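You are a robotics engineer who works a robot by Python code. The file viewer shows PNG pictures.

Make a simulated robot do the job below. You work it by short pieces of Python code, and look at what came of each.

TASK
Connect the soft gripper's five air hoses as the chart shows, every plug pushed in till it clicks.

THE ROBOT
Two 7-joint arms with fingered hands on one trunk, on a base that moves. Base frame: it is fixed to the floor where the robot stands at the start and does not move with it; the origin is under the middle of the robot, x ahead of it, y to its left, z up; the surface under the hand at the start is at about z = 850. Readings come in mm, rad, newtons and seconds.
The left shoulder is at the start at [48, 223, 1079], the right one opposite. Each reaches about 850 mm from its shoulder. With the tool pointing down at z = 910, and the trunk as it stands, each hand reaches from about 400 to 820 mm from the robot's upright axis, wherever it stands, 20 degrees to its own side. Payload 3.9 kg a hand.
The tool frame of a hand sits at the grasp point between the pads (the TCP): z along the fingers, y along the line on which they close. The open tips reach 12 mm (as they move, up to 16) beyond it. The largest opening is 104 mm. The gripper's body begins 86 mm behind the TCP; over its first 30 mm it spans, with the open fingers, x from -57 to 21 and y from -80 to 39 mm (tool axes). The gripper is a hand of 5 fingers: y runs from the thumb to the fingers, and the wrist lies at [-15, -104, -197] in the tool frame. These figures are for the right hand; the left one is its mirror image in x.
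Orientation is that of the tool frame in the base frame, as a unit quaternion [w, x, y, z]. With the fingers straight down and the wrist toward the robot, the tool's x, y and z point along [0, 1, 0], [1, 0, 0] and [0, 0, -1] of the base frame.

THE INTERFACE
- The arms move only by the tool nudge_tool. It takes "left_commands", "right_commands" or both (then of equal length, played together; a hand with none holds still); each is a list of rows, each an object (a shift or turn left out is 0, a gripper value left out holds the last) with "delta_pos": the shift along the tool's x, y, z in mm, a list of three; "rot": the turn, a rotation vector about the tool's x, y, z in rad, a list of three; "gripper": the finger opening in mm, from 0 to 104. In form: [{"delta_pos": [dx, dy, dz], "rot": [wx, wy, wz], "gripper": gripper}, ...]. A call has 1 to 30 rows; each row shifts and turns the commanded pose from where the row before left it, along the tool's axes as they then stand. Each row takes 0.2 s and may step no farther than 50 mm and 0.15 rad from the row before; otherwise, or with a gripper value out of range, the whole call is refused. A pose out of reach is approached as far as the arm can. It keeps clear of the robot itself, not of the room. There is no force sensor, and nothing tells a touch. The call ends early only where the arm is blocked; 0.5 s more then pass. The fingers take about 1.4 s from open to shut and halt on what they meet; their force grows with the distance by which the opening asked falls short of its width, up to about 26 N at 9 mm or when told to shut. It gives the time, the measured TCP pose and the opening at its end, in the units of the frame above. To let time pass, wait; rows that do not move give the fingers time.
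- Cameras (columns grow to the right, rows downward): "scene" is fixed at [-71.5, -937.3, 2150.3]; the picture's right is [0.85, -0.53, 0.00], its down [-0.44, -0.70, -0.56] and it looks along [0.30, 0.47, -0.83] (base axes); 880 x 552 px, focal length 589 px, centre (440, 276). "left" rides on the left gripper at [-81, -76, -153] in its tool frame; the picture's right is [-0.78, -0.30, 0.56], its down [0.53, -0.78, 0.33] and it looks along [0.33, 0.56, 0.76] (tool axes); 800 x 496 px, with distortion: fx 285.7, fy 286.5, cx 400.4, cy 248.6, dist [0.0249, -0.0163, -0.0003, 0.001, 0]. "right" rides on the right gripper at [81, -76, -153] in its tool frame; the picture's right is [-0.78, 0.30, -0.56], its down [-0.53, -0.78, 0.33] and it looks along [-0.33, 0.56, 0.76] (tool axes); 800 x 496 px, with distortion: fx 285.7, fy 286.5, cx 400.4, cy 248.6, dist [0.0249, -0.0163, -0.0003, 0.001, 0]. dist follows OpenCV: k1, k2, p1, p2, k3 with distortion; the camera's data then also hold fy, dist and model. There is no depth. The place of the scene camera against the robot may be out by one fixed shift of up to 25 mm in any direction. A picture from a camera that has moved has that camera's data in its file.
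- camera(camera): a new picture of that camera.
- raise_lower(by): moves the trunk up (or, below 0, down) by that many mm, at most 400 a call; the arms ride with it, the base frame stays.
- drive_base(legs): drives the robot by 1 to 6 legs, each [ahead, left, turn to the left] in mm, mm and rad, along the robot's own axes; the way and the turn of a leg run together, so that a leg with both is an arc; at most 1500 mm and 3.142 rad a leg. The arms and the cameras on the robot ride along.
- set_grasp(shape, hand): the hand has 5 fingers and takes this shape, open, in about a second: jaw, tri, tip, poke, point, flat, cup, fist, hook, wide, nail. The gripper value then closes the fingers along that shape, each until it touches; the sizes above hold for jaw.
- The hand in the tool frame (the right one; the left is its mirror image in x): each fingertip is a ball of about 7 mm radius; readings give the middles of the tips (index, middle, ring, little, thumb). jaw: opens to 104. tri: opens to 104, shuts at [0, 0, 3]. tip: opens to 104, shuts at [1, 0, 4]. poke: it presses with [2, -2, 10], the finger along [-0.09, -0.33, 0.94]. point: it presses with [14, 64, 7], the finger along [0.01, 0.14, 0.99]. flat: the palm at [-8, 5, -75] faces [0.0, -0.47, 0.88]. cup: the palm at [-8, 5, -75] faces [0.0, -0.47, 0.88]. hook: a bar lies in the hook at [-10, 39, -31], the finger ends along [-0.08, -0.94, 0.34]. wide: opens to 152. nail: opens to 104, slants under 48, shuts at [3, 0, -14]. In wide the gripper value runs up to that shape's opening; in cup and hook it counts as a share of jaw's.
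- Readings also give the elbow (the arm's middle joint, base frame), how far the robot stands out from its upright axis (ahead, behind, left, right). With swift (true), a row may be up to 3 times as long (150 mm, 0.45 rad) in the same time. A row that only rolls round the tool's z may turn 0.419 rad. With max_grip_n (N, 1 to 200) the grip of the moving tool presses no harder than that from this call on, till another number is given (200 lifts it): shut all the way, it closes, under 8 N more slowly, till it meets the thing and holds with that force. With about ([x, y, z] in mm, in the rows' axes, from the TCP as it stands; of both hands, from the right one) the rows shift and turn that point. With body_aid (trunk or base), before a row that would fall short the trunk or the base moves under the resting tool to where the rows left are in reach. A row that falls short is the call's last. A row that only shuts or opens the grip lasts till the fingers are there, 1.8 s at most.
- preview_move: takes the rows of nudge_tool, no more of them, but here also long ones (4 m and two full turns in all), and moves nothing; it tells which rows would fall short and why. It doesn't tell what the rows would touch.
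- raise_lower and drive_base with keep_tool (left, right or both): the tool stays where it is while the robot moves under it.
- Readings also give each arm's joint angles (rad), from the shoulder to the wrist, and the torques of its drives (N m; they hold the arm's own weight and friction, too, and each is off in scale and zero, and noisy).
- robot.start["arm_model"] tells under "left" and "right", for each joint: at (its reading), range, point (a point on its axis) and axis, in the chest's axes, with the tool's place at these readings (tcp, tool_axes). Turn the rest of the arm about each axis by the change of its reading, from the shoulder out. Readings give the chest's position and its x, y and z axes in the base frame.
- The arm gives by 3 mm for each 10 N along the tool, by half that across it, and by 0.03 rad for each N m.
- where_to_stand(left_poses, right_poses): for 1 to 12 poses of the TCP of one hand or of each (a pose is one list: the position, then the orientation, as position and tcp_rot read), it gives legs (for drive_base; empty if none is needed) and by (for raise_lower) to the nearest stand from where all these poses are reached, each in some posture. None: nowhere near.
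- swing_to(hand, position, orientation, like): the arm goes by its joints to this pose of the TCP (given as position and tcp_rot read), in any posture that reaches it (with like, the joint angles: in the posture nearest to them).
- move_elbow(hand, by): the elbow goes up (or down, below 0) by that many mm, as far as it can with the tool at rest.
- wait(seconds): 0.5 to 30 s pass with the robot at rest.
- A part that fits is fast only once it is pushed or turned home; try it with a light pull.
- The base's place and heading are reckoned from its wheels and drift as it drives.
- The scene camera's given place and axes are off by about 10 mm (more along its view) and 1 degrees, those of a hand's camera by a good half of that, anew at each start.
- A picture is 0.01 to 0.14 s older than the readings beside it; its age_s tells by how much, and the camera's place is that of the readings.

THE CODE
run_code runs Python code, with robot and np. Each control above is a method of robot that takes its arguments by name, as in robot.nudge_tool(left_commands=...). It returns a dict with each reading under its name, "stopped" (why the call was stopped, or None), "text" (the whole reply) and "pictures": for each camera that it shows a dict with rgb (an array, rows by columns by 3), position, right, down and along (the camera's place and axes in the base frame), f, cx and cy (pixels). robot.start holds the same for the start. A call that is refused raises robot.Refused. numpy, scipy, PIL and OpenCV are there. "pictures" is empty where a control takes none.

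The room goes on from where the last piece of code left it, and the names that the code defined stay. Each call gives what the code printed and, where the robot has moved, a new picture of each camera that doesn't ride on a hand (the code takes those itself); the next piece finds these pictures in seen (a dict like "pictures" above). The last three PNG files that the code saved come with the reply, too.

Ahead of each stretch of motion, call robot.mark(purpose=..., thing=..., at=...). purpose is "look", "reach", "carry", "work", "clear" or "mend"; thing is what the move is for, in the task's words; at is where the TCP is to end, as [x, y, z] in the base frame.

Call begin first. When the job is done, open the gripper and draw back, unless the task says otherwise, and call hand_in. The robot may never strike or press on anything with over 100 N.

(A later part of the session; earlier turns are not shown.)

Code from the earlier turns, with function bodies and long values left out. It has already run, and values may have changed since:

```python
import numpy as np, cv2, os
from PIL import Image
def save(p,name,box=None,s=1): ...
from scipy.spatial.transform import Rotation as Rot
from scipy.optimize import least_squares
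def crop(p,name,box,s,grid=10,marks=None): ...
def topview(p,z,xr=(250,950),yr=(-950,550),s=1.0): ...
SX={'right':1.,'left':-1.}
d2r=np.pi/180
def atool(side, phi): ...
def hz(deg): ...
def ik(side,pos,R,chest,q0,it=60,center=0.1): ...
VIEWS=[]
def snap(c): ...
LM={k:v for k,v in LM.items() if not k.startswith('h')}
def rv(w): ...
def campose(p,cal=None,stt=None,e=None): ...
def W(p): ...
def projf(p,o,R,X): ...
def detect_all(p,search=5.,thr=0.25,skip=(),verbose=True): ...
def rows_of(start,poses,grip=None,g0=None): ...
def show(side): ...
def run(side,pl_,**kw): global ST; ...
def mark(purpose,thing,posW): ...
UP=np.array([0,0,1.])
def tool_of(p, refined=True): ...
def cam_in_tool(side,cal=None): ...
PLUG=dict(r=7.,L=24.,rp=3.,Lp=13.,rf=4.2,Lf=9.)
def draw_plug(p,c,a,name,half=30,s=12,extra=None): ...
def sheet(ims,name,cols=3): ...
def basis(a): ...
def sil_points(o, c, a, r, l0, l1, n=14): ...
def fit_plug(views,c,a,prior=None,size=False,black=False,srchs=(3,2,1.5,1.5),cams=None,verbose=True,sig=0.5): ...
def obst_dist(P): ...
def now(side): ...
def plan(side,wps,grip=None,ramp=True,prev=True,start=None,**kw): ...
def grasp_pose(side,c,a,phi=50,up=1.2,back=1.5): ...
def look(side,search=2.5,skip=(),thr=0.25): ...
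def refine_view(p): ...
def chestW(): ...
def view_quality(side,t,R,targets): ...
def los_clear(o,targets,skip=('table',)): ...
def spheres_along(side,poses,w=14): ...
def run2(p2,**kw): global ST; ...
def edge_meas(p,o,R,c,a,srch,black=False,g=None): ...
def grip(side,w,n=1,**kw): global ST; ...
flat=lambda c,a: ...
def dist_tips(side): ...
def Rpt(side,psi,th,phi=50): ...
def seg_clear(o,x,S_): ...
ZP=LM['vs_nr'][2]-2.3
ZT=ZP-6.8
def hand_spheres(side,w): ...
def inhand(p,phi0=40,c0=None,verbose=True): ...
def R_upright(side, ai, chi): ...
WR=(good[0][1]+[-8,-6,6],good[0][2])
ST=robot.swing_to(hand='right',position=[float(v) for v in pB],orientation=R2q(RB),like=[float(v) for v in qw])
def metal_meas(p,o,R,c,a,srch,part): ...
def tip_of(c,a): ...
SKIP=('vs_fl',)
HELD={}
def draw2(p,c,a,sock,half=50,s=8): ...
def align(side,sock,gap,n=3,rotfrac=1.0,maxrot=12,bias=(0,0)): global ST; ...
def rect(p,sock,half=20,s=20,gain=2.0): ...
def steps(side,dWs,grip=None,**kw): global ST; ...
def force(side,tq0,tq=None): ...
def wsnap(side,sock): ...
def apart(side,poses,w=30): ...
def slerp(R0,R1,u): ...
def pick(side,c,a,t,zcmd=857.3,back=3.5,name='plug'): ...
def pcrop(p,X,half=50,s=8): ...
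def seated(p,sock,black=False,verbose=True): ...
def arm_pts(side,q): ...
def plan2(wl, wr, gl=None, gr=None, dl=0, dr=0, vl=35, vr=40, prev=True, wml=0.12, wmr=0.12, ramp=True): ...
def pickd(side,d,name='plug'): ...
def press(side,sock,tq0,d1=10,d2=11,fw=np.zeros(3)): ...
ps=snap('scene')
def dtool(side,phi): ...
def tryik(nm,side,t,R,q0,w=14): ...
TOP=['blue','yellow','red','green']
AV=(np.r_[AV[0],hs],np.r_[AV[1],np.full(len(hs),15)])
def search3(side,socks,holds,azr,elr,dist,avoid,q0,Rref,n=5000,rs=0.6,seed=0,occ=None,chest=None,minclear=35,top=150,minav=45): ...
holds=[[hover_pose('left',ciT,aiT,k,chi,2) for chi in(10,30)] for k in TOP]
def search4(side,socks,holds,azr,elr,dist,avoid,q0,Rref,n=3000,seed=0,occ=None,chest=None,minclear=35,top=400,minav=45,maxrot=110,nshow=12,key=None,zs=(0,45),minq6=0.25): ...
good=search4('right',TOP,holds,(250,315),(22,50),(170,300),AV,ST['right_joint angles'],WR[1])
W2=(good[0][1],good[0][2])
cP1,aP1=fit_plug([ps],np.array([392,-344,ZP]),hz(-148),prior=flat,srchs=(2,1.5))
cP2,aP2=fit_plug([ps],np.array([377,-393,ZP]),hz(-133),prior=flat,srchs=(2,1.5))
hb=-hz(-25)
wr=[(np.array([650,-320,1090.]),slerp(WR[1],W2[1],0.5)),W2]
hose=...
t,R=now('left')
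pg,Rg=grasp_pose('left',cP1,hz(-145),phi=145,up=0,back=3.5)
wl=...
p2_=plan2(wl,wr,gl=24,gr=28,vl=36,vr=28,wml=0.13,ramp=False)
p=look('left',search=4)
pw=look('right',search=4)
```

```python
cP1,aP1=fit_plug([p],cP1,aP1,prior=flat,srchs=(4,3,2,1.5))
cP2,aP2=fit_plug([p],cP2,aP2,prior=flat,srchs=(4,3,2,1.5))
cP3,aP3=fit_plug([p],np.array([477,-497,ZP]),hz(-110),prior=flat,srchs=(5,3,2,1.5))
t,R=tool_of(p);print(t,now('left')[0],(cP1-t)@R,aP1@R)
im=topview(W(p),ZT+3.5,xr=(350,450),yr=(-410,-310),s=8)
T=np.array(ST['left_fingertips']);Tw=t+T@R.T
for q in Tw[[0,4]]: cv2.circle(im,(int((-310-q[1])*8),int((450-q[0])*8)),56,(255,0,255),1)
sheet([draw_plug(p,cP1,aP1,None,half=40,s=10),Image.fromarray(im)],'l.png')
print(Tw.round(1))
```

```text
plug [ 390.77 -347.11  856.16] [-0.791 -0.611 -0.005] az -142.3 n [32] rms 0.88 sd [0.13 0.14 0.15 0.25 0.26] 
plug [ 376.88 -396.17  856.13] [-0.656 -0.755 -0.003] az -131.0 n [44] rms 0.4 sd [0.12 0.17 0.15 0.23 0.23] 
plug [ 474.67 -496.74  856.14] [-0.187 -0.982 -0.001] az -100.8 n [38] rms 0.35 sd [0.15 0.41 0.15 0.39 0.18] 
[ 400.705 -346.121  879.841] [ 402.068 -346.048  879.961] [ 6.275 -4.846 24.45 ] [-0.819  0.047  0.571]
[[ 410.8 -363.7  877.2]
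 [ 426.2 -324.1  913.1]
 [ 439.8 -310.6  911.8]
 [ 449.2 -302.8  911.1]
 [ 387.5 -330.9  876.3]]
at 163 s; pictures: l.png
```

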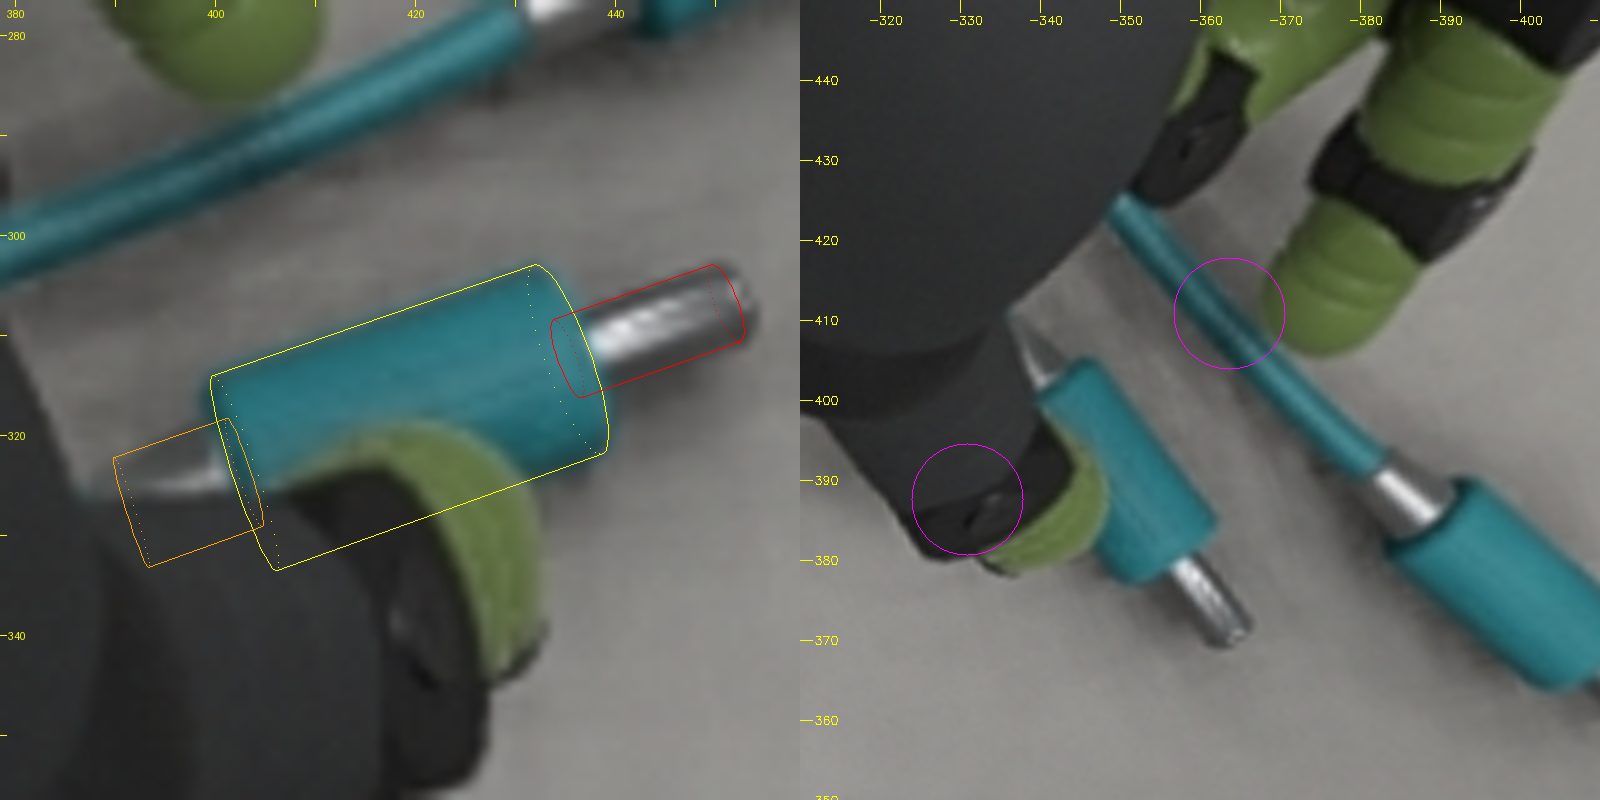

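```python
def descend(side,c,a,t,R,phi,zcmd,w=None,back=3.5,yoff=0,name='plug'):
    global ST
    pg,Rg=grasp_pose(side,c,a,phi=phi,up=0,back=back);pg=pg-Rg[:,1]*yoff;pg[2]=zcmd;d=pg-t;print('down',d.round(1))
    mark('reach',name,pg)
    poses=[(t+d*[u,u,v],slerp(R,Rg,u)) for u,v in([(0.6,0.2),(0.95,0.45),(1,0.68),(1,0.87),(1,1)] if d[2]<-17 else [(0.7,0.4),(1,0.75),(1,1)])]
    tq=ST[side+'_joint torques']
    ST=robot.nudge_tool(**{side+'_commands':rows_of((t,R),poses,w)});show(side);print(force(side,tq))
descend('left',cP1,aP1,t,R,145,857.6,w=18,yoff=1.5,name='free plug of the B hose')
p=look('left',search=4);refine_view(p)
c,a=fit_plug([p],cP1,aP1,prior=flat,srchs=(3,2,1.5));t,R=tool_of(p);print(t,(c-t)@R,a@R)
draw_plug(p,c,a,'l.png',half=45,s=10)
```

```text
down [ -6.1   3.3 -22.2]
left t 164.6 posW [ 392.9 -341.5  863.3] w 16.6 tips [-1.3, 16.3, 4.8] [-0.7, -17.0, 3.5] q [ 1.66  0.65 -1.7   1.62  2.19 -0.76 -0.07] elbow [244.7, 48.0, 1060.5] stopped None
(array([-0.4,  2.1,  5.4]), 4.8)
104 left ts_nl:0.24(1.0,1.6) ts_fl:0.22(0.2,3.0) ts_nr:0.16(1.5,2.5)
  view 104 n 3 res [0.4 0.9 0.7] e [1.  1.3 1.2] [ 0.5  -0.19 -0.37]
plug [ 390.04 -346.25  856.21] [-0.799 -0.601 -0.006] az -143.1 n [35] rms 1.05 sd [0.13 0.14 0.17 0.24 0.28] 
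[ 393.162 -342.918  861.231] [-0.782  0.707  6.701] [-0.813 -0.014  0.582]
at 165 s; pictures: scene, l.png
```

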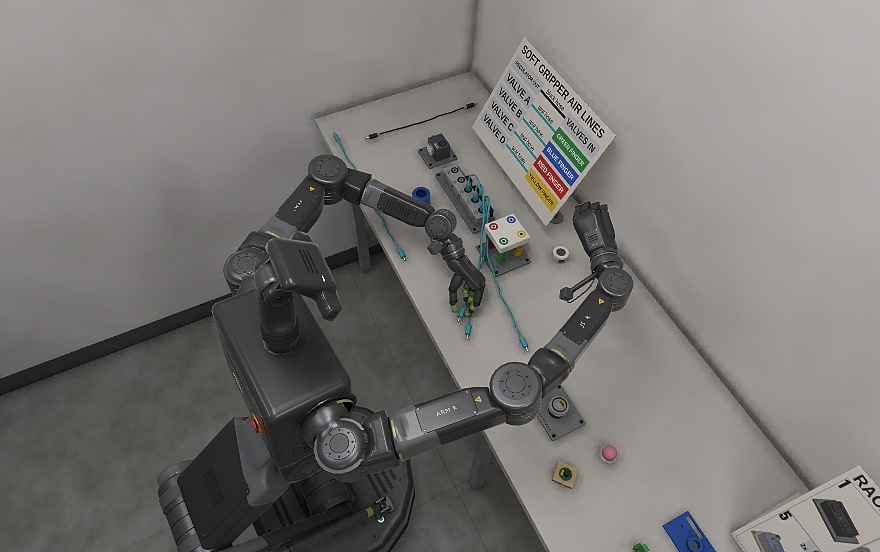

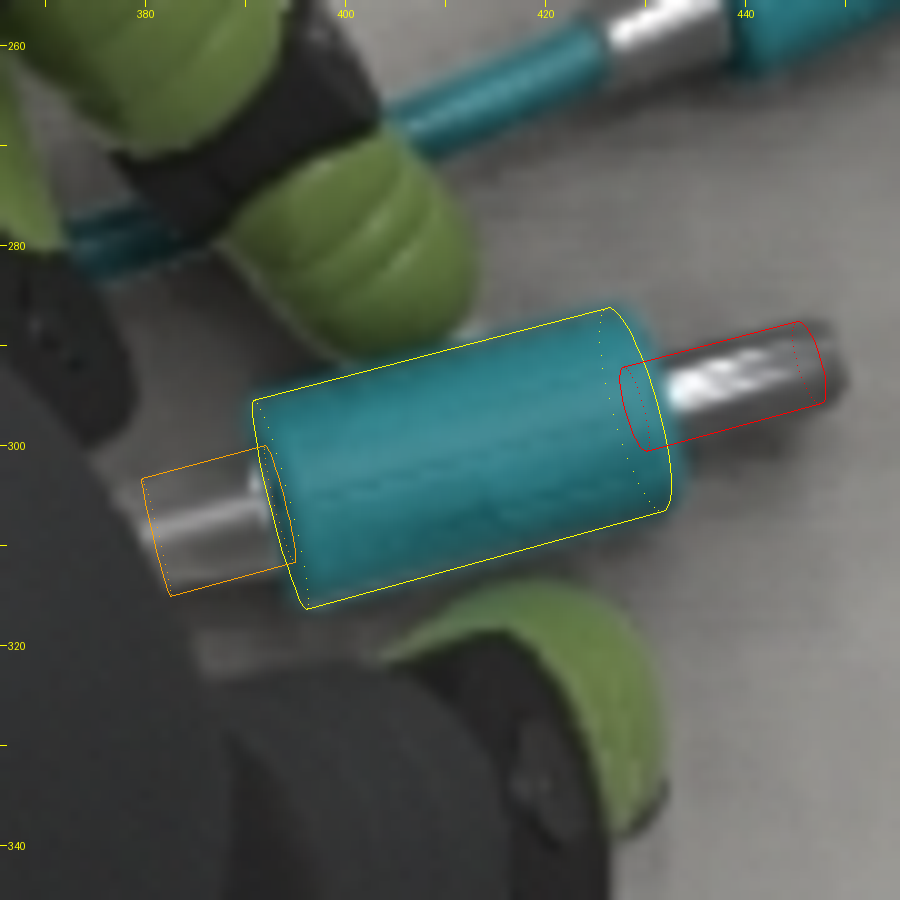

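```python
c_,a_=fit_plug([p],c,a,prior=flat,size=True,srchs=(3,2,1.5));print(PLUG)
grip('left',0,n=5,max_grip_n=5);D=dist_tips('left');print('D',D)
p=snap('left');ci,ai=inhand(p,145);t,R=tool_of(p);im1=draw_plug(p,t+R@ci,R@ai,None,half=40,s=10);print(t)
if D>22:
    mark('carry','B hose plug to the blue port',LM['blue']+UP*42)
    steps('left',[(0,0,5),(0,0,7),(0,0,8),(0,0,10)]);print('D',dist_tips('left'))
p=snap('left');ci,ai=inhand(p,145);t,R=tool_of(p);im2=draw_plug(p,t+R@ci,R@ai,None,half=40,s=10);print(t)
sheet([im1,im2],'l.png')
```

```text
plug [ 389.95 -346.47  856.15] [-0.807 -0.59  -0.005] az -143.8 n [40] rms 0.75 sd [0.11 0.12 0.15 0.23 0.27 0.08 0.24] (np.float64(6.93), np.float64(25.18))
{'r': 6.8, 'L': 24.2, 'rp': 2.8, 'Lp': 12.3, 'rf': 3.8, 'Lf': 8.2}
left t 166.2 posW [ 393.3 -341.4  863.4] w 2.3 tips [-1.3, 10.0, 4.9] [-1.8, -12.8, 4.6] q [ 1.66  0.65 -1.7   1.62  2.19 -0.76 -0.07] elbow [244.7, 48.0, 1060.5] stopped None
D 22.8
in hand c [-3.9 -1.4  6.2] a [-0.471 -0.053  0.881] phi 118.1 along 2.4 out 1.4
[ 394.2   -342.518  860.781]
left t 167.4 posW [ 392.5 -341.6  888.9] w 1.9 tips [-1.3, 10.7, 4.8] [-1.5, -11.6, 4.1] q [ 1.7   0.66 -1.68  1.64  2.19 -0.8  -0.02] elbow [241.8, 48.6, 1074.9] stopped None
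  asked [ 0  0 30] moved [-0.89 -0.75 25.72] turn [ 2.  1. -2.] tq [16.14, -0.61, 7.15, -0.72, 0.45, 0.68, 0.0]
D 22.3
in hand c [-5.7 -0.3  2. ] a [-0.935 -0.016  0.353] phi 159.3 along 3.2 out 3.8
[ 393.348 -343.306  886.404]
at 168 s; pictures: scene, l.png
```

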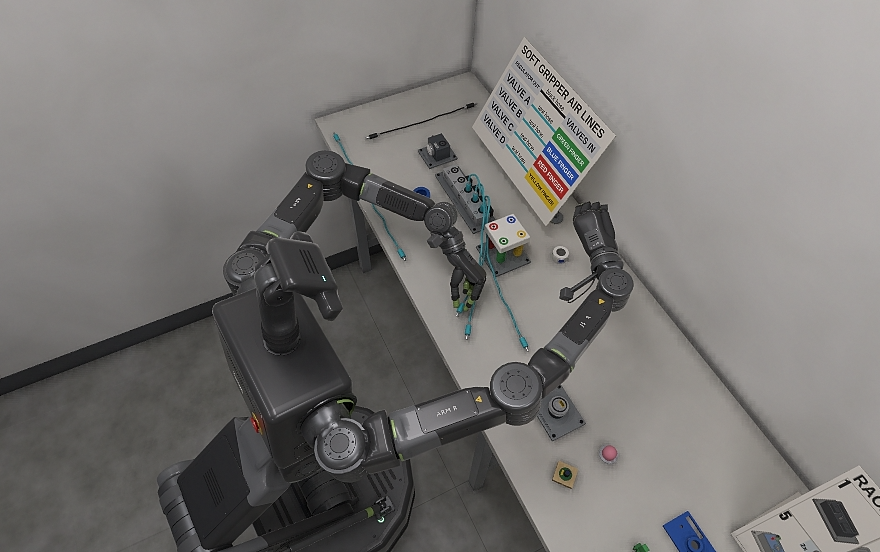

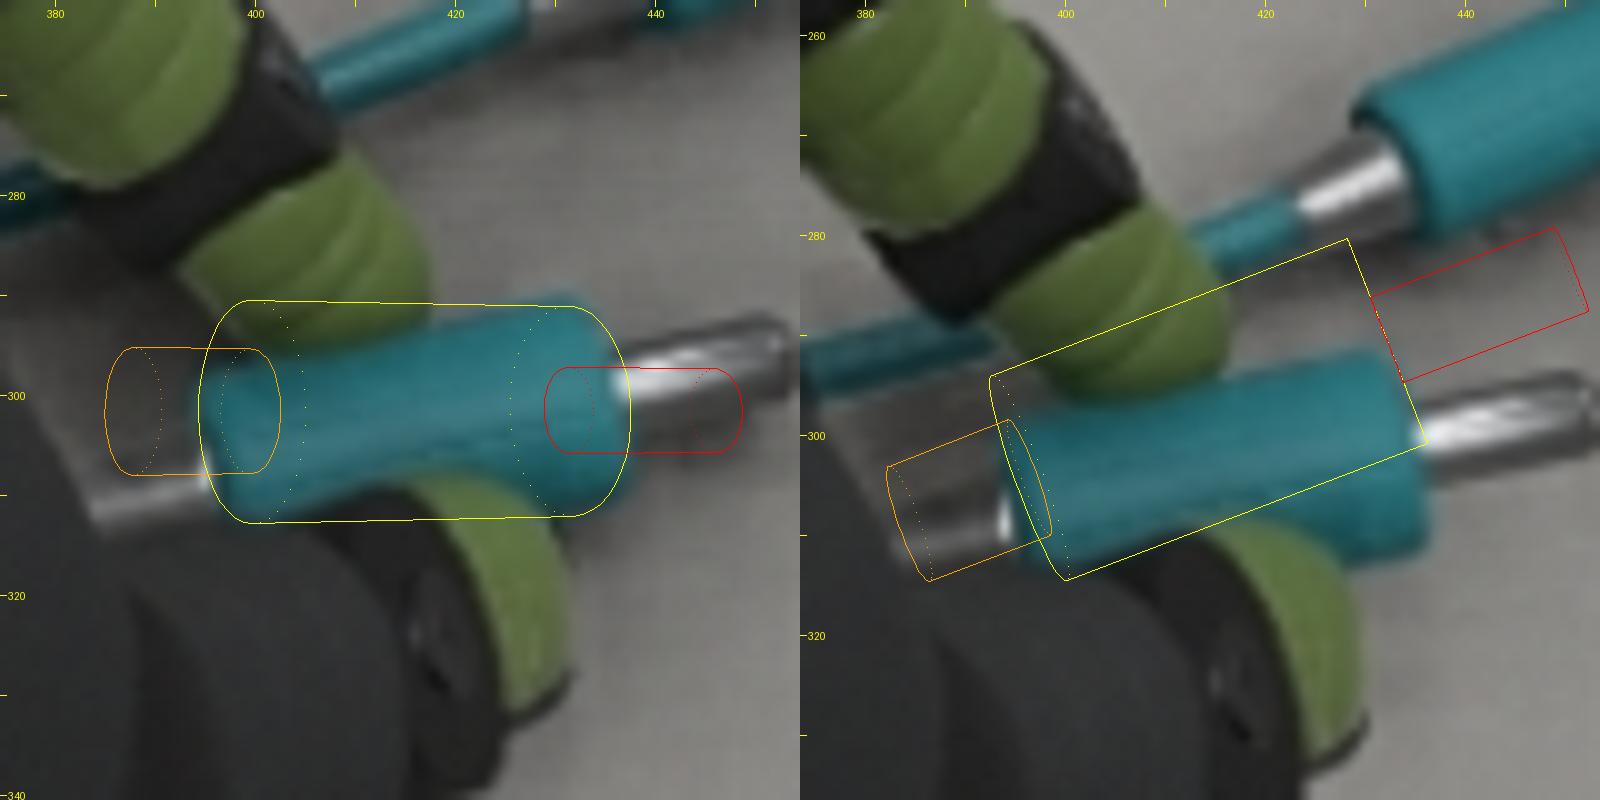

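```python
PLUG.update(r=6.9,L=25.2,Lp=12.5)
def inhand2(p,phi0=145,verbose=True,black=False,sig_phi=12,c0=None):
    sd=p['cam'];T=np.array(p['state'][sd+'_fingertips']);m=T[[0,4]].mean(0);cam=[cam_in_tool(sd)];best=None
    a0=atool(sd,phi0);d0=dtool(sd,phi0)
    def pr(c,a):
        x=c+a*((m-c)@a);return [(x[1]-m[1])/0.5,a[1]/0.05,(a@d0)/(sig_phi*d2r)]
    for out in(0,2.5,5):
      for dy in(0,-1.5):
        c,a=fit_plug([p],m+a0*2+d0*out+[0,dy,0] if c0 is None else c0,a0,prior=pr,cams=cam,srchs=(3,2,1.5,1.2),verbose=False,black=black)
        pt,n,wt=edge_meas(p,*cam[0],c,a,1.0,black)[:3];sc=(wt>0).sum()-sum(np.square(pr(c,a)))*0.5
        if best is None or sc>best[0]: best=(sc,c,a)
    sc,c,a=best;d=np.cross([0,1.,0],a);d*=np.sign(d[2])
    if verbose: print('in hand c',c.round(1),'a',a.round(3),'phi',round(np.degrees(np.arctan2(a[2],-SX[sd]*a[0])),1),'along',round((c-m)@a,1),'out',round((c-m)@d,1),'score',round(sc,1))
    return c,a
ims=[]
for q in VIEWS[-2:]:
    ci,ai=inhand2(q,145);t,R=tool_of(q);ims.append(draw_plug(q,t+R@ci,R@ai,None,half=40,s=10))
sheet(ims,'l.png')
```

```text
in hand c [-1.6 -1.4  9.2] a [-0.679  0.008  0.734] phi 132.8 along 3.3 out 3.0 score 20.5
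in hand c [ 0.5 -0.5 12. ] a [-0.699 -0.005  0.715] phi 134.3 along 4.1 out 6.6 score 23.6
at 168 s; pictures: l.png
```

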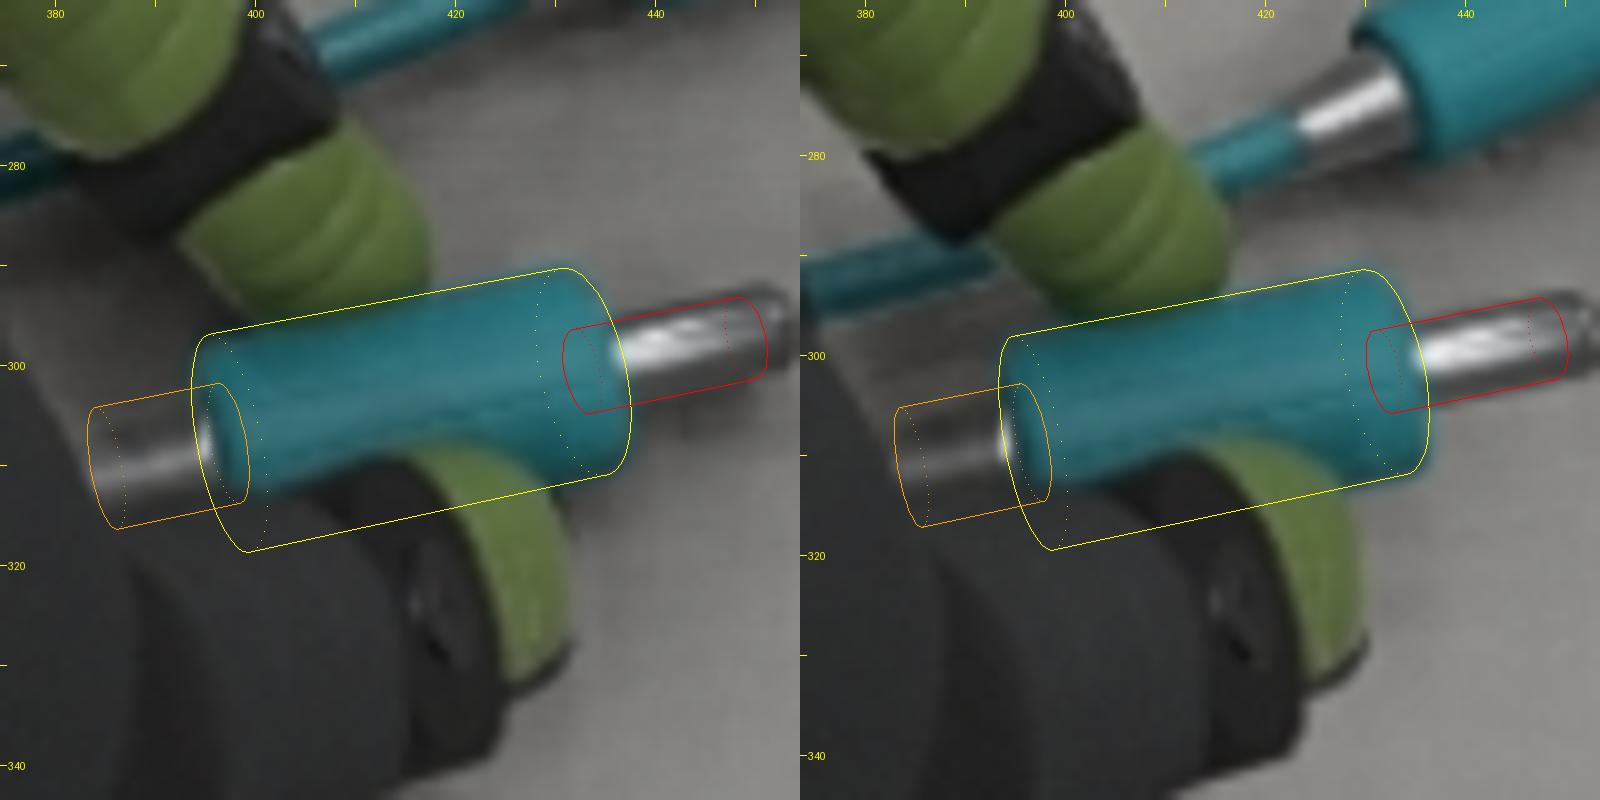

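```python
w1=[(np.array([400,-335,920.]),Rpt('left',-165,10,145)),(np.array([425,-315,965.]),Rpt('left',-182,35,145))]
w2=[(np.array([470,-285,1008.]),Rpt('left',-182,62,145)),(np.array([520,-258,1028.]),Rpt('left',-172,88,145))]
pl=plan('left',w1+w2,vmax=20,wmax=0.1);print(apart('left',pl[1],14))
k=10
run('left',(pl[0][:k],pl[1][:k]));D=dist_tips('left');print('D',D)
p=snap('left');save(p,'o.png',s=2)
```

```text
left 21 rows; clearance {'table': (29.8, 0, 1)}
every row is in reach
161
left t 170.1 posW [ 420.7 -313.8  962.8] w 2.0 tips [-1.3, 10.7, 4.8] [-1.5, -11.6, 4.1] q [ 1.86  0.55 -1.55  1.51  2.12 -1.18 -0.67] elbow [257.1, 21.3, 1124.3] stopped None
  err [-1.   3.6  2.3] [ 3. -4. -6.]
D 22.3
at 170 s; pictures: scene, o.png
```

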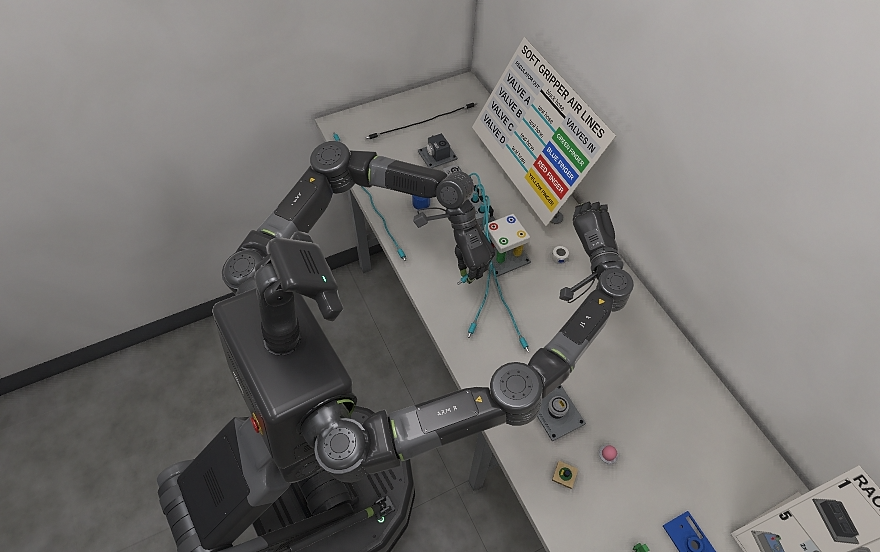

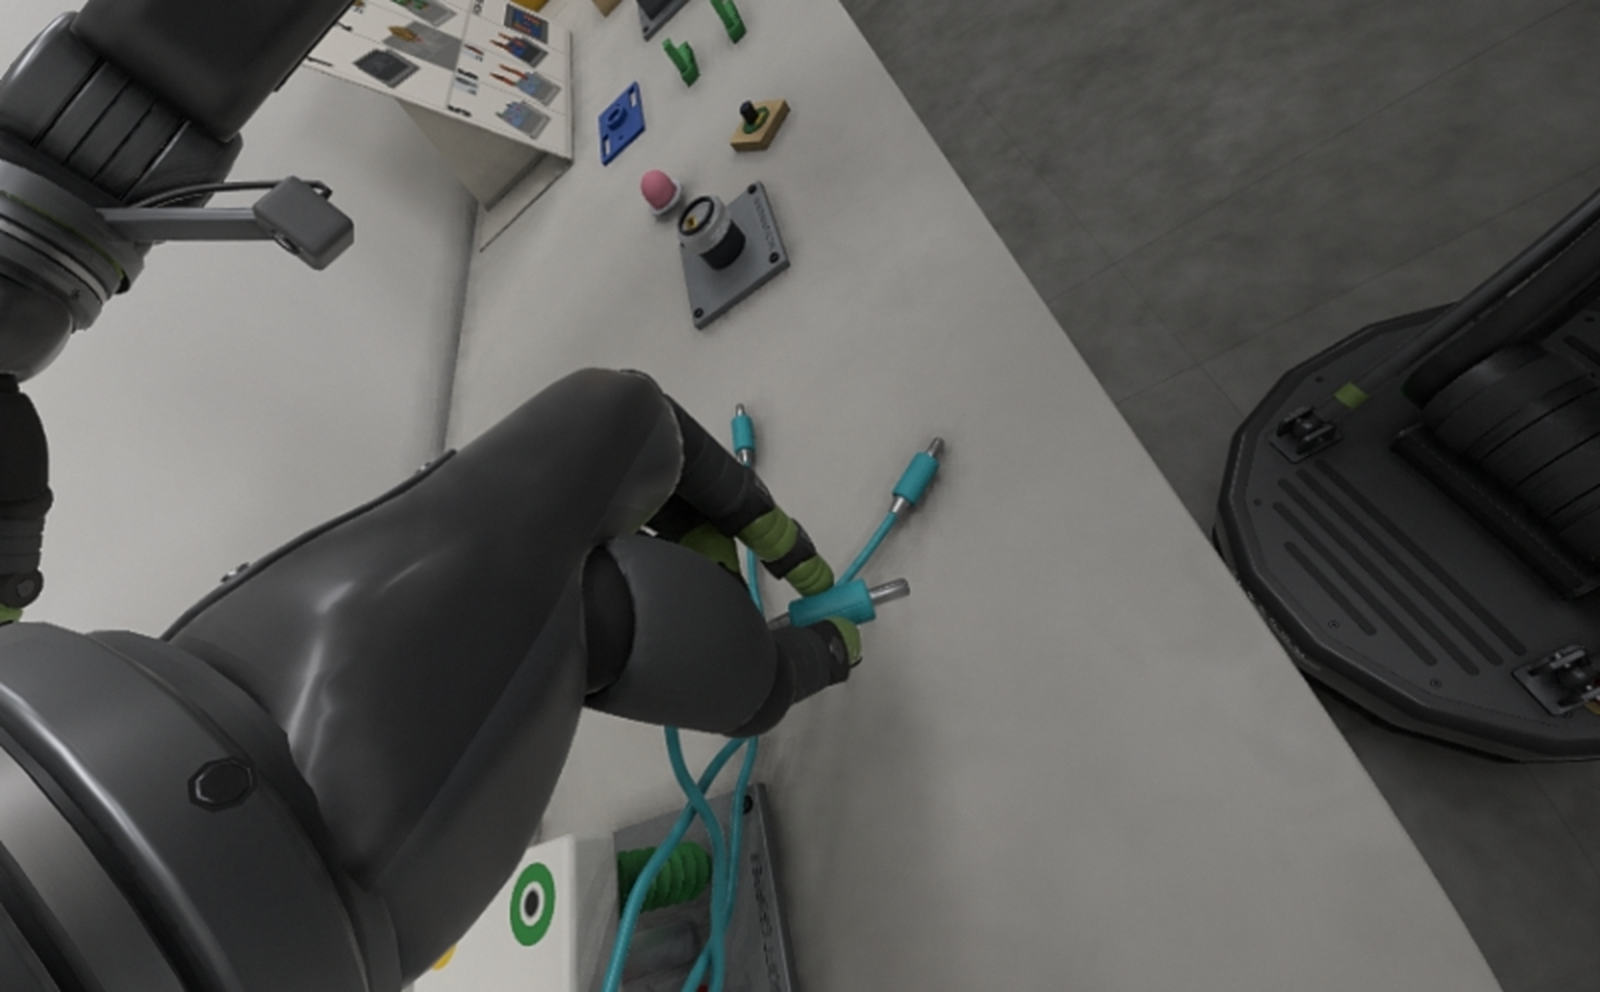

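```python
pw=look('right',search=4);refine_view(pw)
ps=snap('scene')
sheet([crop(p,None,(260,330,420,496),5),crop(pw,None,(0,0,220,200),4)],'o.png')
crop(ps,'l.png',(420,160,540,340),7)
```

```text
108 right red:0.08(3.2,-0.1) blue:0.08(3.5,-0.2) yellow:0.03(3.4,-0.5) green:0.04(3.2,-0.5) vs_nl:0.25(3.1,-2.0) rs_nl:0.25(3.6,-0.8) rs_nr:0.28(3.2,-1.2) rs_fr:0.31(2.8,-1.9)
  view 108 n 8 res [0.9 0.3 0.5 0.4 0.9 0.7 0.2 1. ] e [0.1 0.4 1. ] [-1.53 -2.8  -1.15]
at 171 s; pictures: o.png, l.png
```

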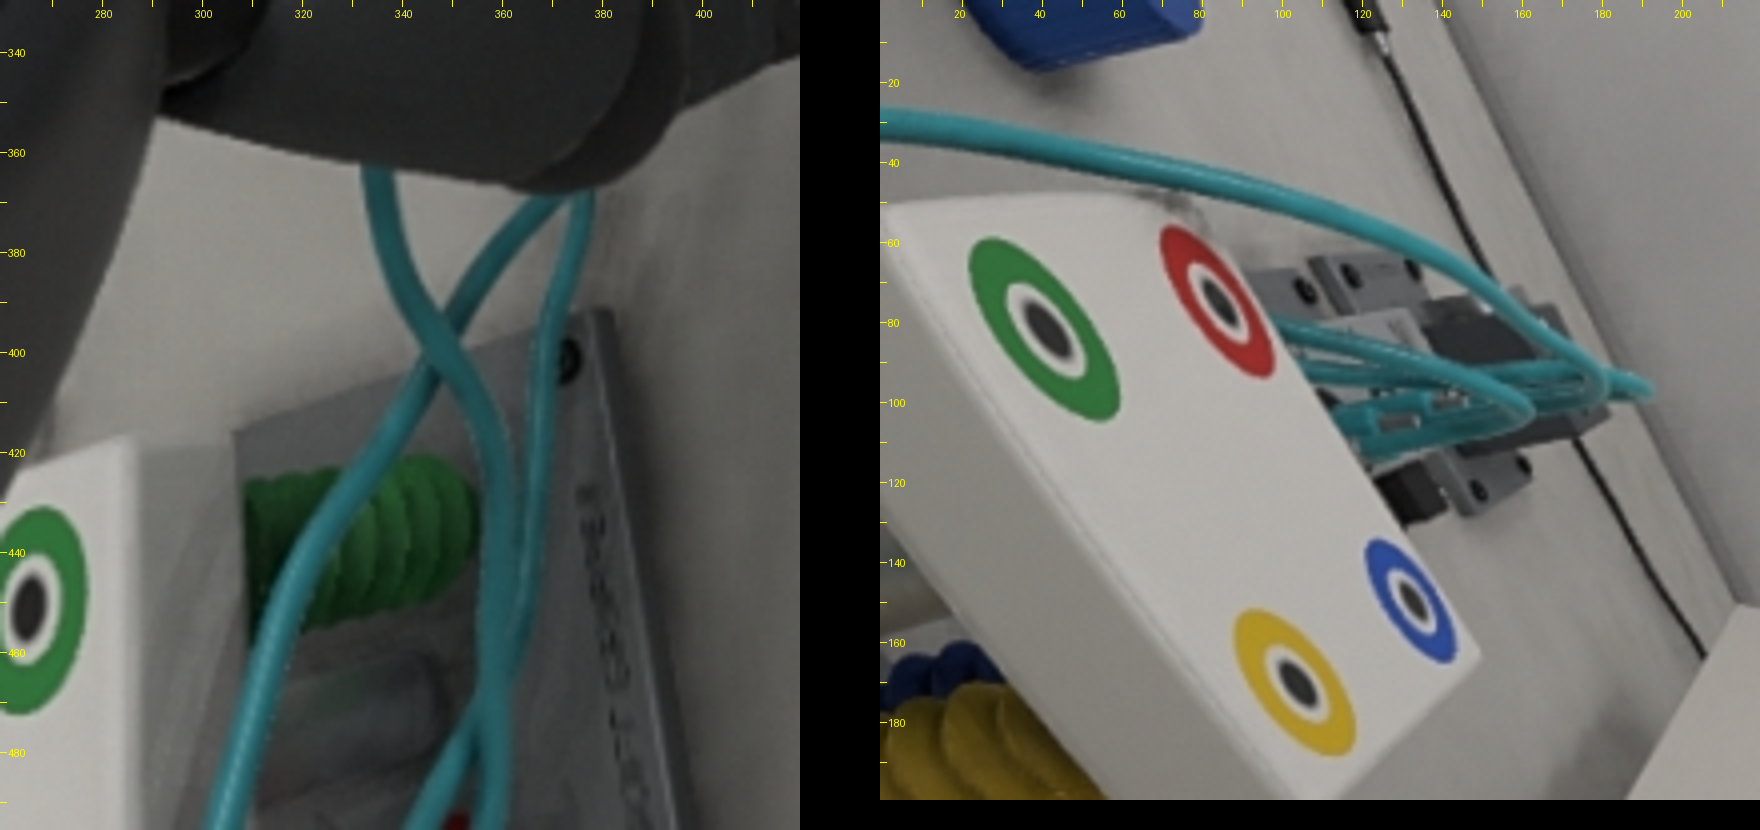

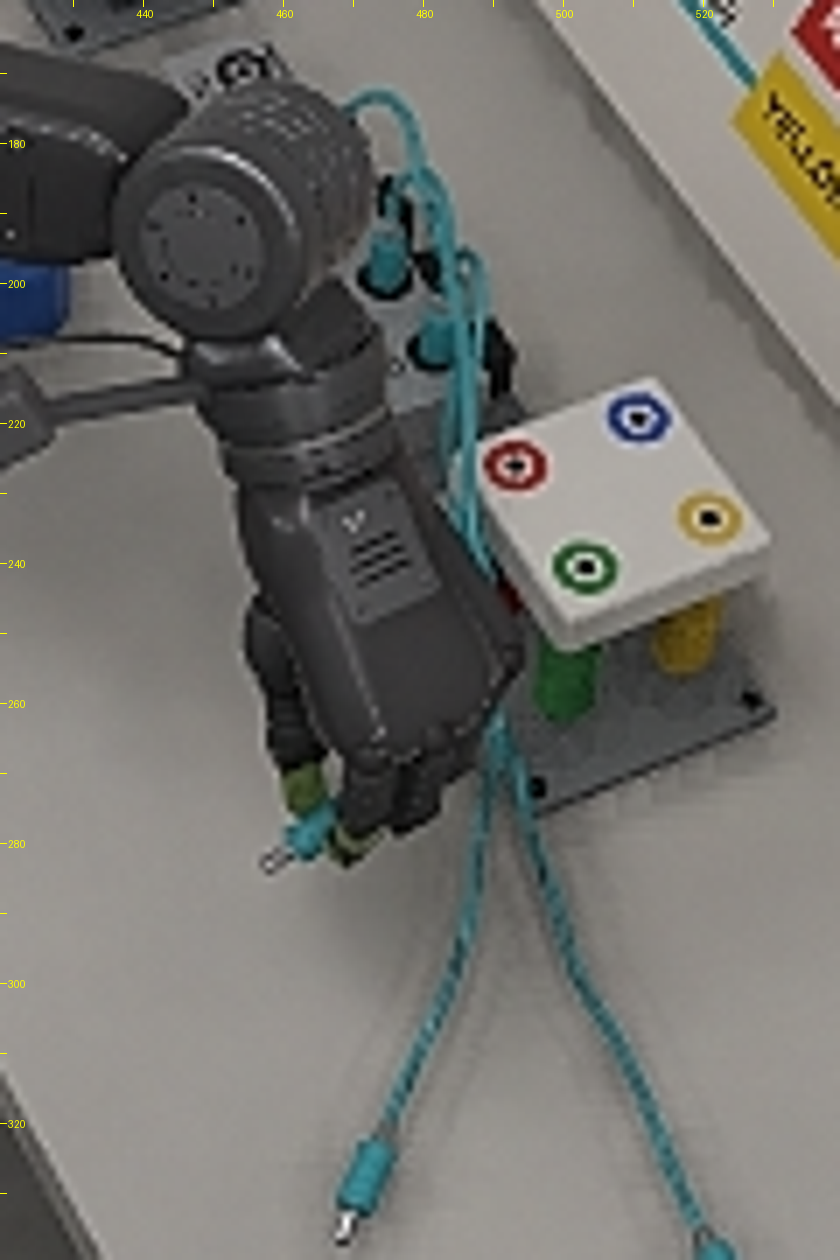

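```python
run('left',(pl[0][k:],pl[1][k:]),max_grip_n=10);print('D',dist_tips('left'))
p=look('left',search=4);refine_view(p);save(p,'o.png',s=2)
pw=look('right',search=4);refine_view(pw);save(pw,'w.png',s=2)
```

```text
left t 173.2 posW [ 520.8 -254.2 1030.6] w 3.2 tips [-0.8, 9.7, 4.8] [-1.5, -11.6, 4.1] q [ 1.96  0.79 -1.62  1.9   1.13 -0.74 -0.38] elbow [206.8, 83.3, 1137.8] stopped None
  err [0.8 3.8 2.6] [-1.  5. -4.]
D 21.3
110 left vs_nr:0.34(2.0,-0.4) gs_nl:0.25(2.0,-1.2) gs_nr:0.20(2.1,-2.5)
  view 110 n 3 res [0.8 0.3 1.2] e [0.2 1.6 1. ] [1.93 0.45 0.17]
111 right red:0.21(3.1,-0.2) blue:0.08(3.4,-0.2) yellow:0.03(3.4,-0.5) green:0.06(3.1,-0.5) vs_nl:0.25(3.1,-2.5) rs_fr:0.21(2.3,-2.1)
  view 111 n 6 res [0.7 0.5 0.5 0.4 0.8 1.4] e [-0.1  0.7  1. ] [-1.62 -2.85 -1.19]
at 173 s; pictures: scene, o.png, w.png
```

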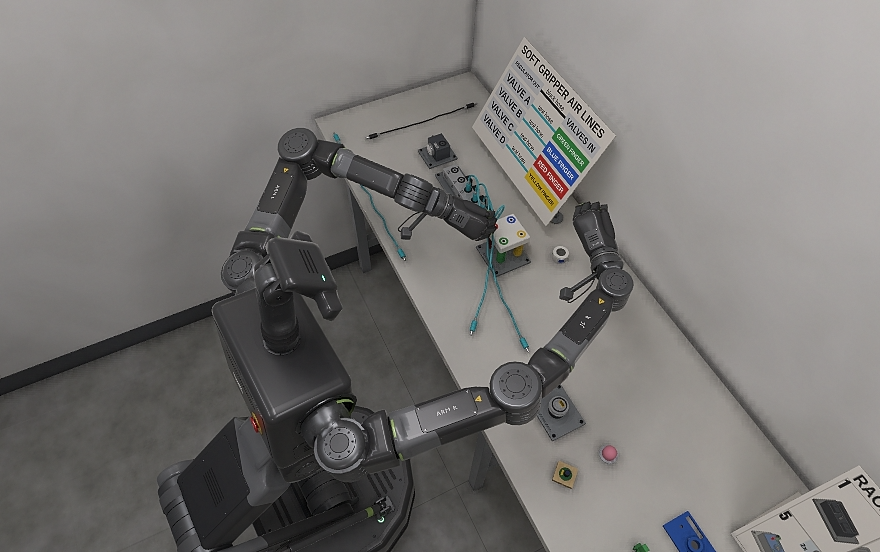

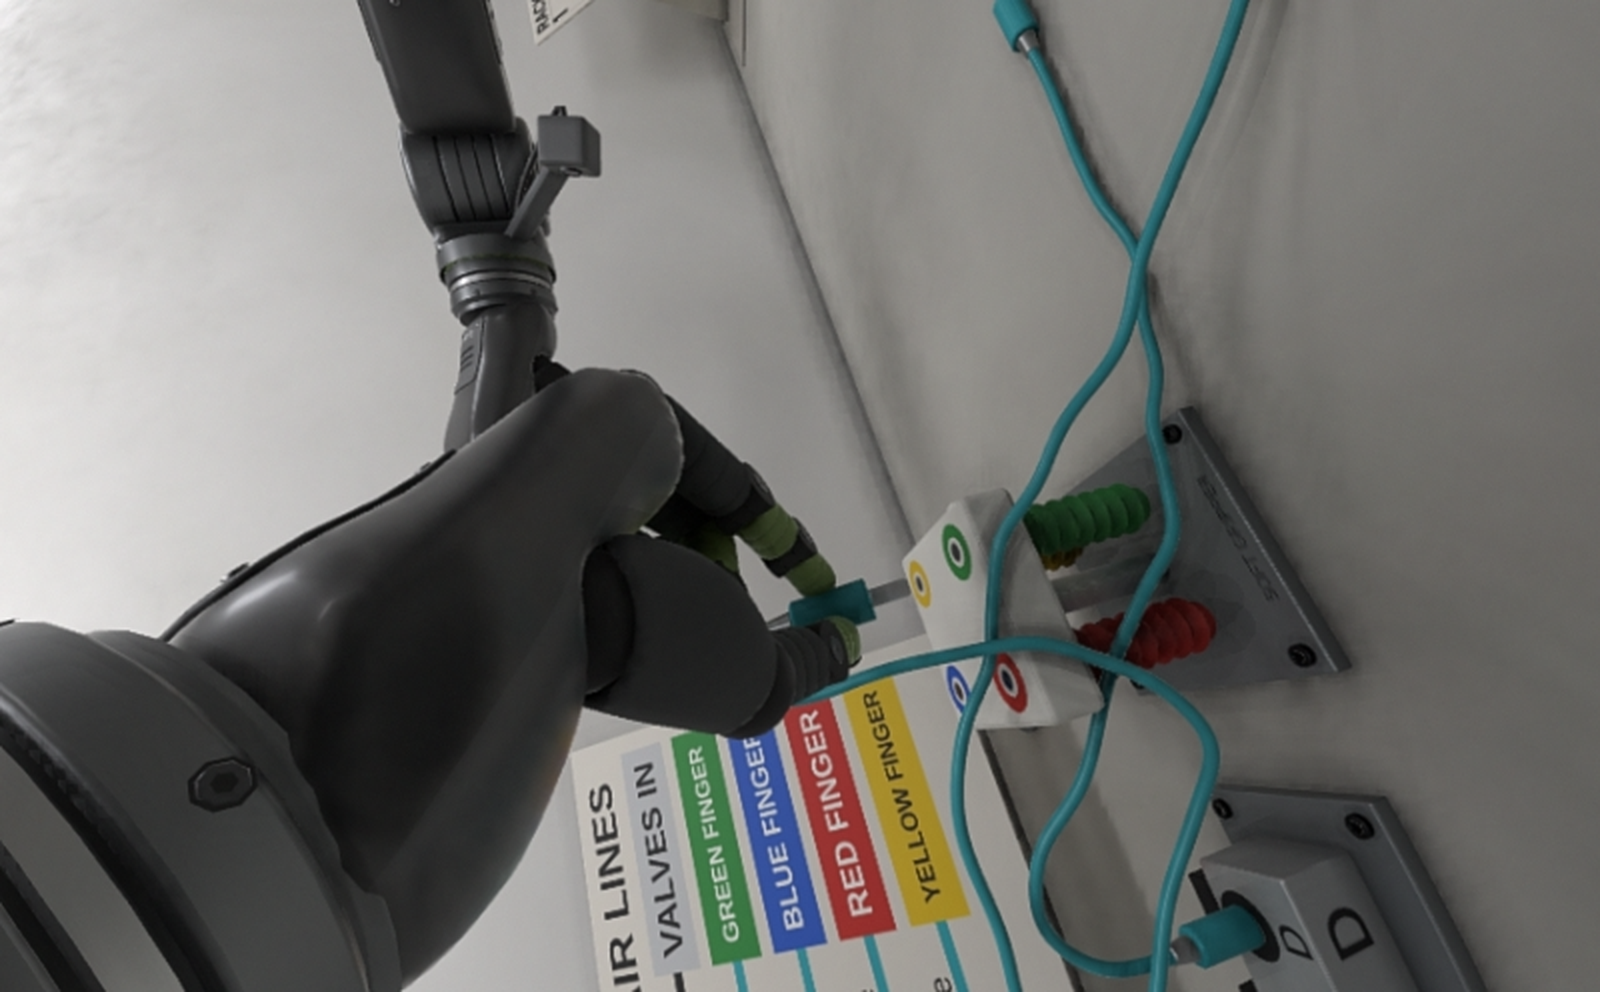

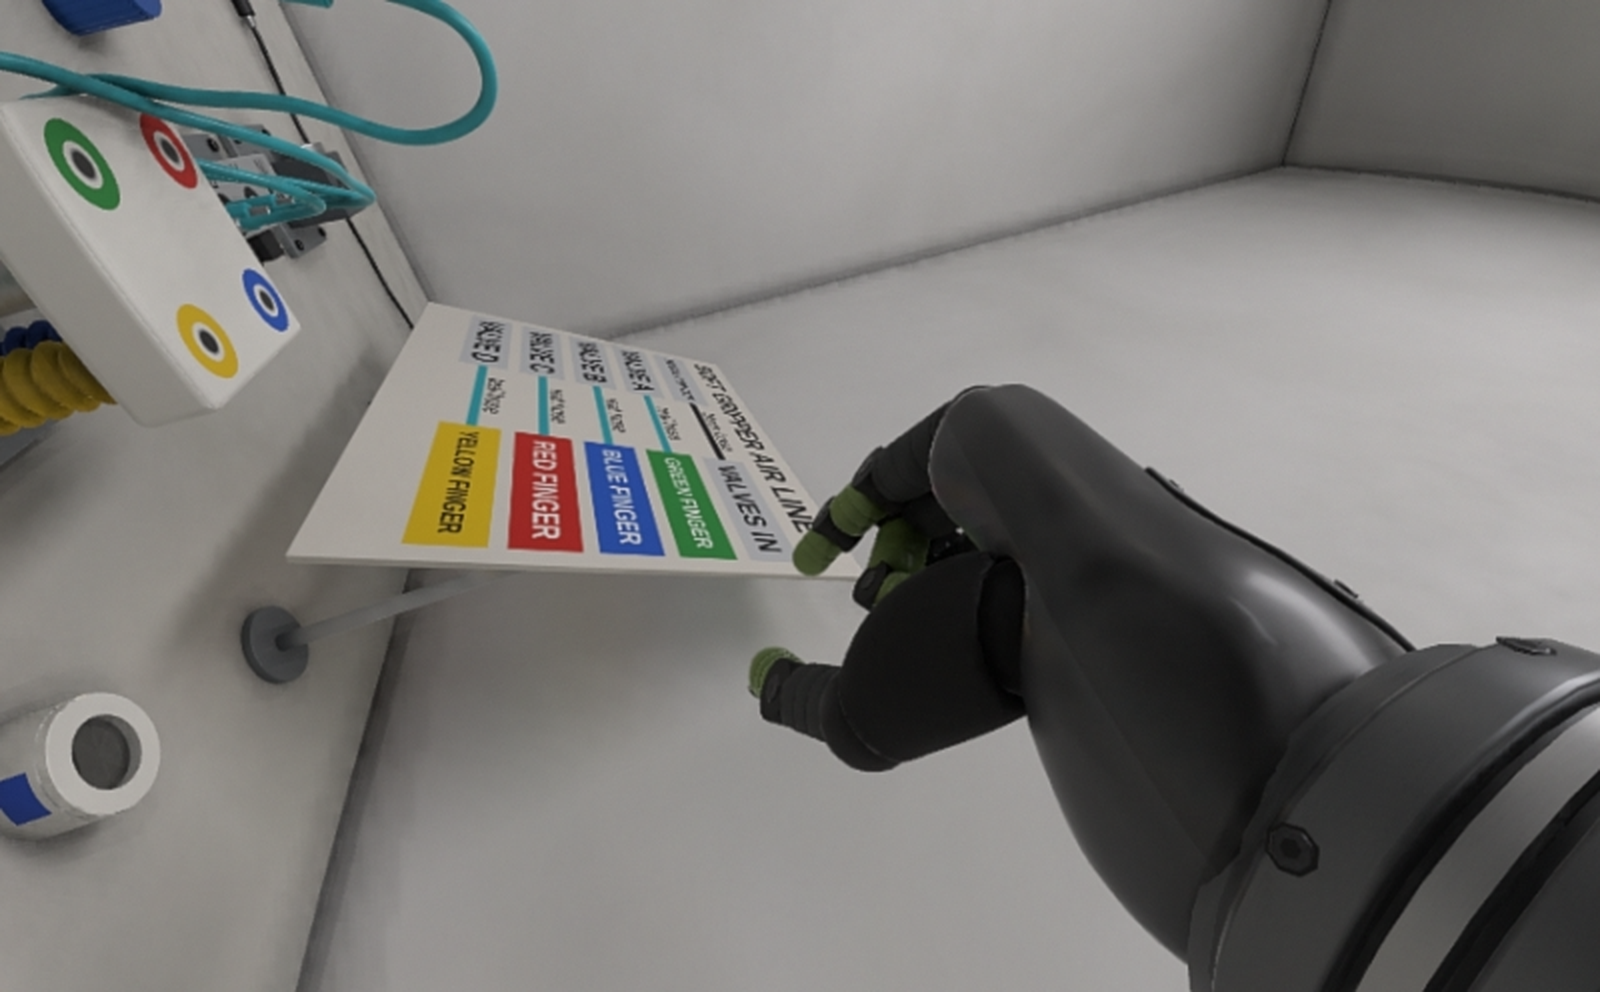

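```python
def fit3(views,c,a,black=False,srchs=(3,2,1.5,1.5),verbose=True,sy=1.2,say=0.15,extra=None,zmin=0):
    c=np.array(c,float);a=np.array(a,float)/np.linalg.norm(a);g=PLUG;cams=[campose(p) for p in views];c00,a00=c.copy(),a.copy();pown=views[0]
    sd=pown['cam'];T=np.array(pown['state'][sd+'_fingertips']);t,Rt=tool_of(pown);m=t+Rt@T[[0,4]].mean(0);yv=Rt[:,1]
    for srch in srchs:
        ms=[]
        for i,(p,cm) in enumerate(zip(views,cams)):
            p['zmin']=zmin
            ms.append((p,cm,edge_meas(p,*cm,c,a,srch,black)[:3],(g['r'],-g['L']/2,g['L']/2),14))
            side_on=abs((c-cm[0])@a)/np.linalg.norm(c-cm[0])<0.75
            if side_on:
                for part in(('pin','fer') if i else('pin',)):
                    e=metal_meas(p,*cm,c,a,min(srch,2),part);ms.append((p,cm,e[:3],e[3],8))
        _,u,v=basis(a)
        def un(x):
            a2=a+u*x[3]/20+v*x[4]/20;return c+x[:3],a2/np.linalg.norm(a2)
        def f(x):
            c2,a2=un(x);r=[]
            for p,(o,R),(pt,n,wt),geo,nn in ms:
                P=sil_points(o,c2,a2,*geo,n=nn)[0];r+=list(((projf(p,o,R,P)[0]-pt)*n).sum(1)*wt/0.5)
            r+=list((c2-c00)/20)+list((a2-a00)/0.3)
            x_=c2+a2*((m-c2)@a2);r+=[((x_-m)@yv)/sy,(a2@yv)/say]
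            if extra: r+=list(extra(c2,a2))
            return np.array(r)
        s=least_squares(f,np.zeros(5),loss='soft_l1');c,a=un(s.x)
    nn=[int((q[2][2]>0).sum()) for q in ms];rms=np.sqrt((s.fun**2).sum()/max(1,sum(nn)))
    if verbose:
        at=a@Rt;d=np.cross([0,1.,0],at);d*=np.sign(d[2]);cm_=(c-m)@Rt
        print('fit n',nn,'rms',rms.round(2),'axis',a.round(3),'in tool',((c-t)@Rt).round(1),'phi',round(np.degrees(np.arctan2(at[2],-SX[sd]*at[0])),1),'ay',at[1].round(3),'along',(cm_@at).round(1),'out',(cm_@d).round(1))
    fit3.score=sum(nn)/(0.5+rms)
    return c,a
def measure(side,sock,black=False,name='r.png',search=3.5,near=False,multi=False,**kw):
    other='left' if side=='right' else 'right'
    po=snap(side);pw=snap(other)
    for p in(po,pw):
        prev=[q for q in VIEWS[:p['id']] if q['cam']==p['cam'] and q['stand']==p['stand'] and q.get('obs')]
        if prev and np.linalg.norm(np.array(prev[-1]['position'])-p['position'])<40: p['e']=prev[-1]['e'].copy()
        detect_all(p,search,skip=SKIP+((sock,) if near else ()),verbose=False);refine_view(p)
    t,R=tool_of(po);c0,a0=t+R@HELD['c'],R@HELD['a'];zmin=LM[sock][2]+0.5
    if multi:
        res=[];o,_=campose(po);v=(c0-o)/np.linalg.norm(c0-o);n=np.cross(v,a0)
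        for dv in(-3,0,3):
            for ang in(-0.2,0,0.2):
                res.append((*fit3([po,pw],c0+v*dv,rv(n*ang)@a0,black,verbose=False,zmin=zmin),fit3.score))
        c0,a0,_=max(res,key=lambda r:r[2])
    c,a=fit3([po,pw],c0,a0,black,zmin=zmin,**kw)
    HELD['c'],HELD['a']=(c-t)@R,a@R;HELD['w']=(c,a);HELD['views']=(po,pw);HELD['tool']=(t,R)
    print('tip-sock',(tip_of(c,a)-LM[sock]).round(2),'tilt',np.degrees(np.arccos(-a[2])).round(1),'D',dist_tips(side))
    ctr=lambda:(LM[sock] if np.linalg.norm(c-LM[sock])<45 else c)
    sheet([draw2(pw,c,a,ctr()),draw2(po,c,a,ctr())],name)
    return c,a
t,R=now('left')
pl=plan('left',[(np.array([565,-238,1026.]),Rpt('left',-168,92,145)),(np.array([603,-228,1014.]),Rpt('left',-164,94,145))],vmax=18,wmax=0.08)
run('left',pl)
HELD['c']=np.array([-1.5,-1.4,9.]);HELD['a']=np.array([-0.86,-0.08,0.5]);HELD['a']/=np.linalg.norm(HELD['a'])
c,a=measure('left','blue',multi=True)
po,pw=HELD['views'];save(po,'o.png',s=2);save(pw,'w.png',s=2)
```

```text
left 7 rows; clearance {}
every row is in reach
left t 175.1 posW [ 602.8 -224.8 1012.1] w 4.1 tips [-0.8, 9.7, 4.8] [-0.5, -11.5, 2.9] q [ 1.85  0.7  -1.64  1.67  0.87 -0.68 -0.3 ] elbow [228.8, 59.6, 1119.1] stopped None
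  err [-0.2  3.2 -1.9] [7. 2. 5.]
  view 112 n 4 res [0.4 0.2 0.5 0.5] e [-0.6  1.5  0.5] [ 0.83  0.87 -0.06]
  view 113 n 3 res [0.5 0.7 0.1] e [ 1.  -1.6  1.3] [-0.82 -2.48 -1.07]
fit n [7, 23, 17, 17, 12] rms 0.97 axis [-0.159  0.007 -0.987] in tool [-2.5 -2.7  8.2] phi 157.7 ay -0.044 along 3.5 out 3.3
tip-sock [-12.14   4.46  19.79] tilt 9.2 D 21.3
at 175 s; pictures: scene, r.png, o.png, w.png
```

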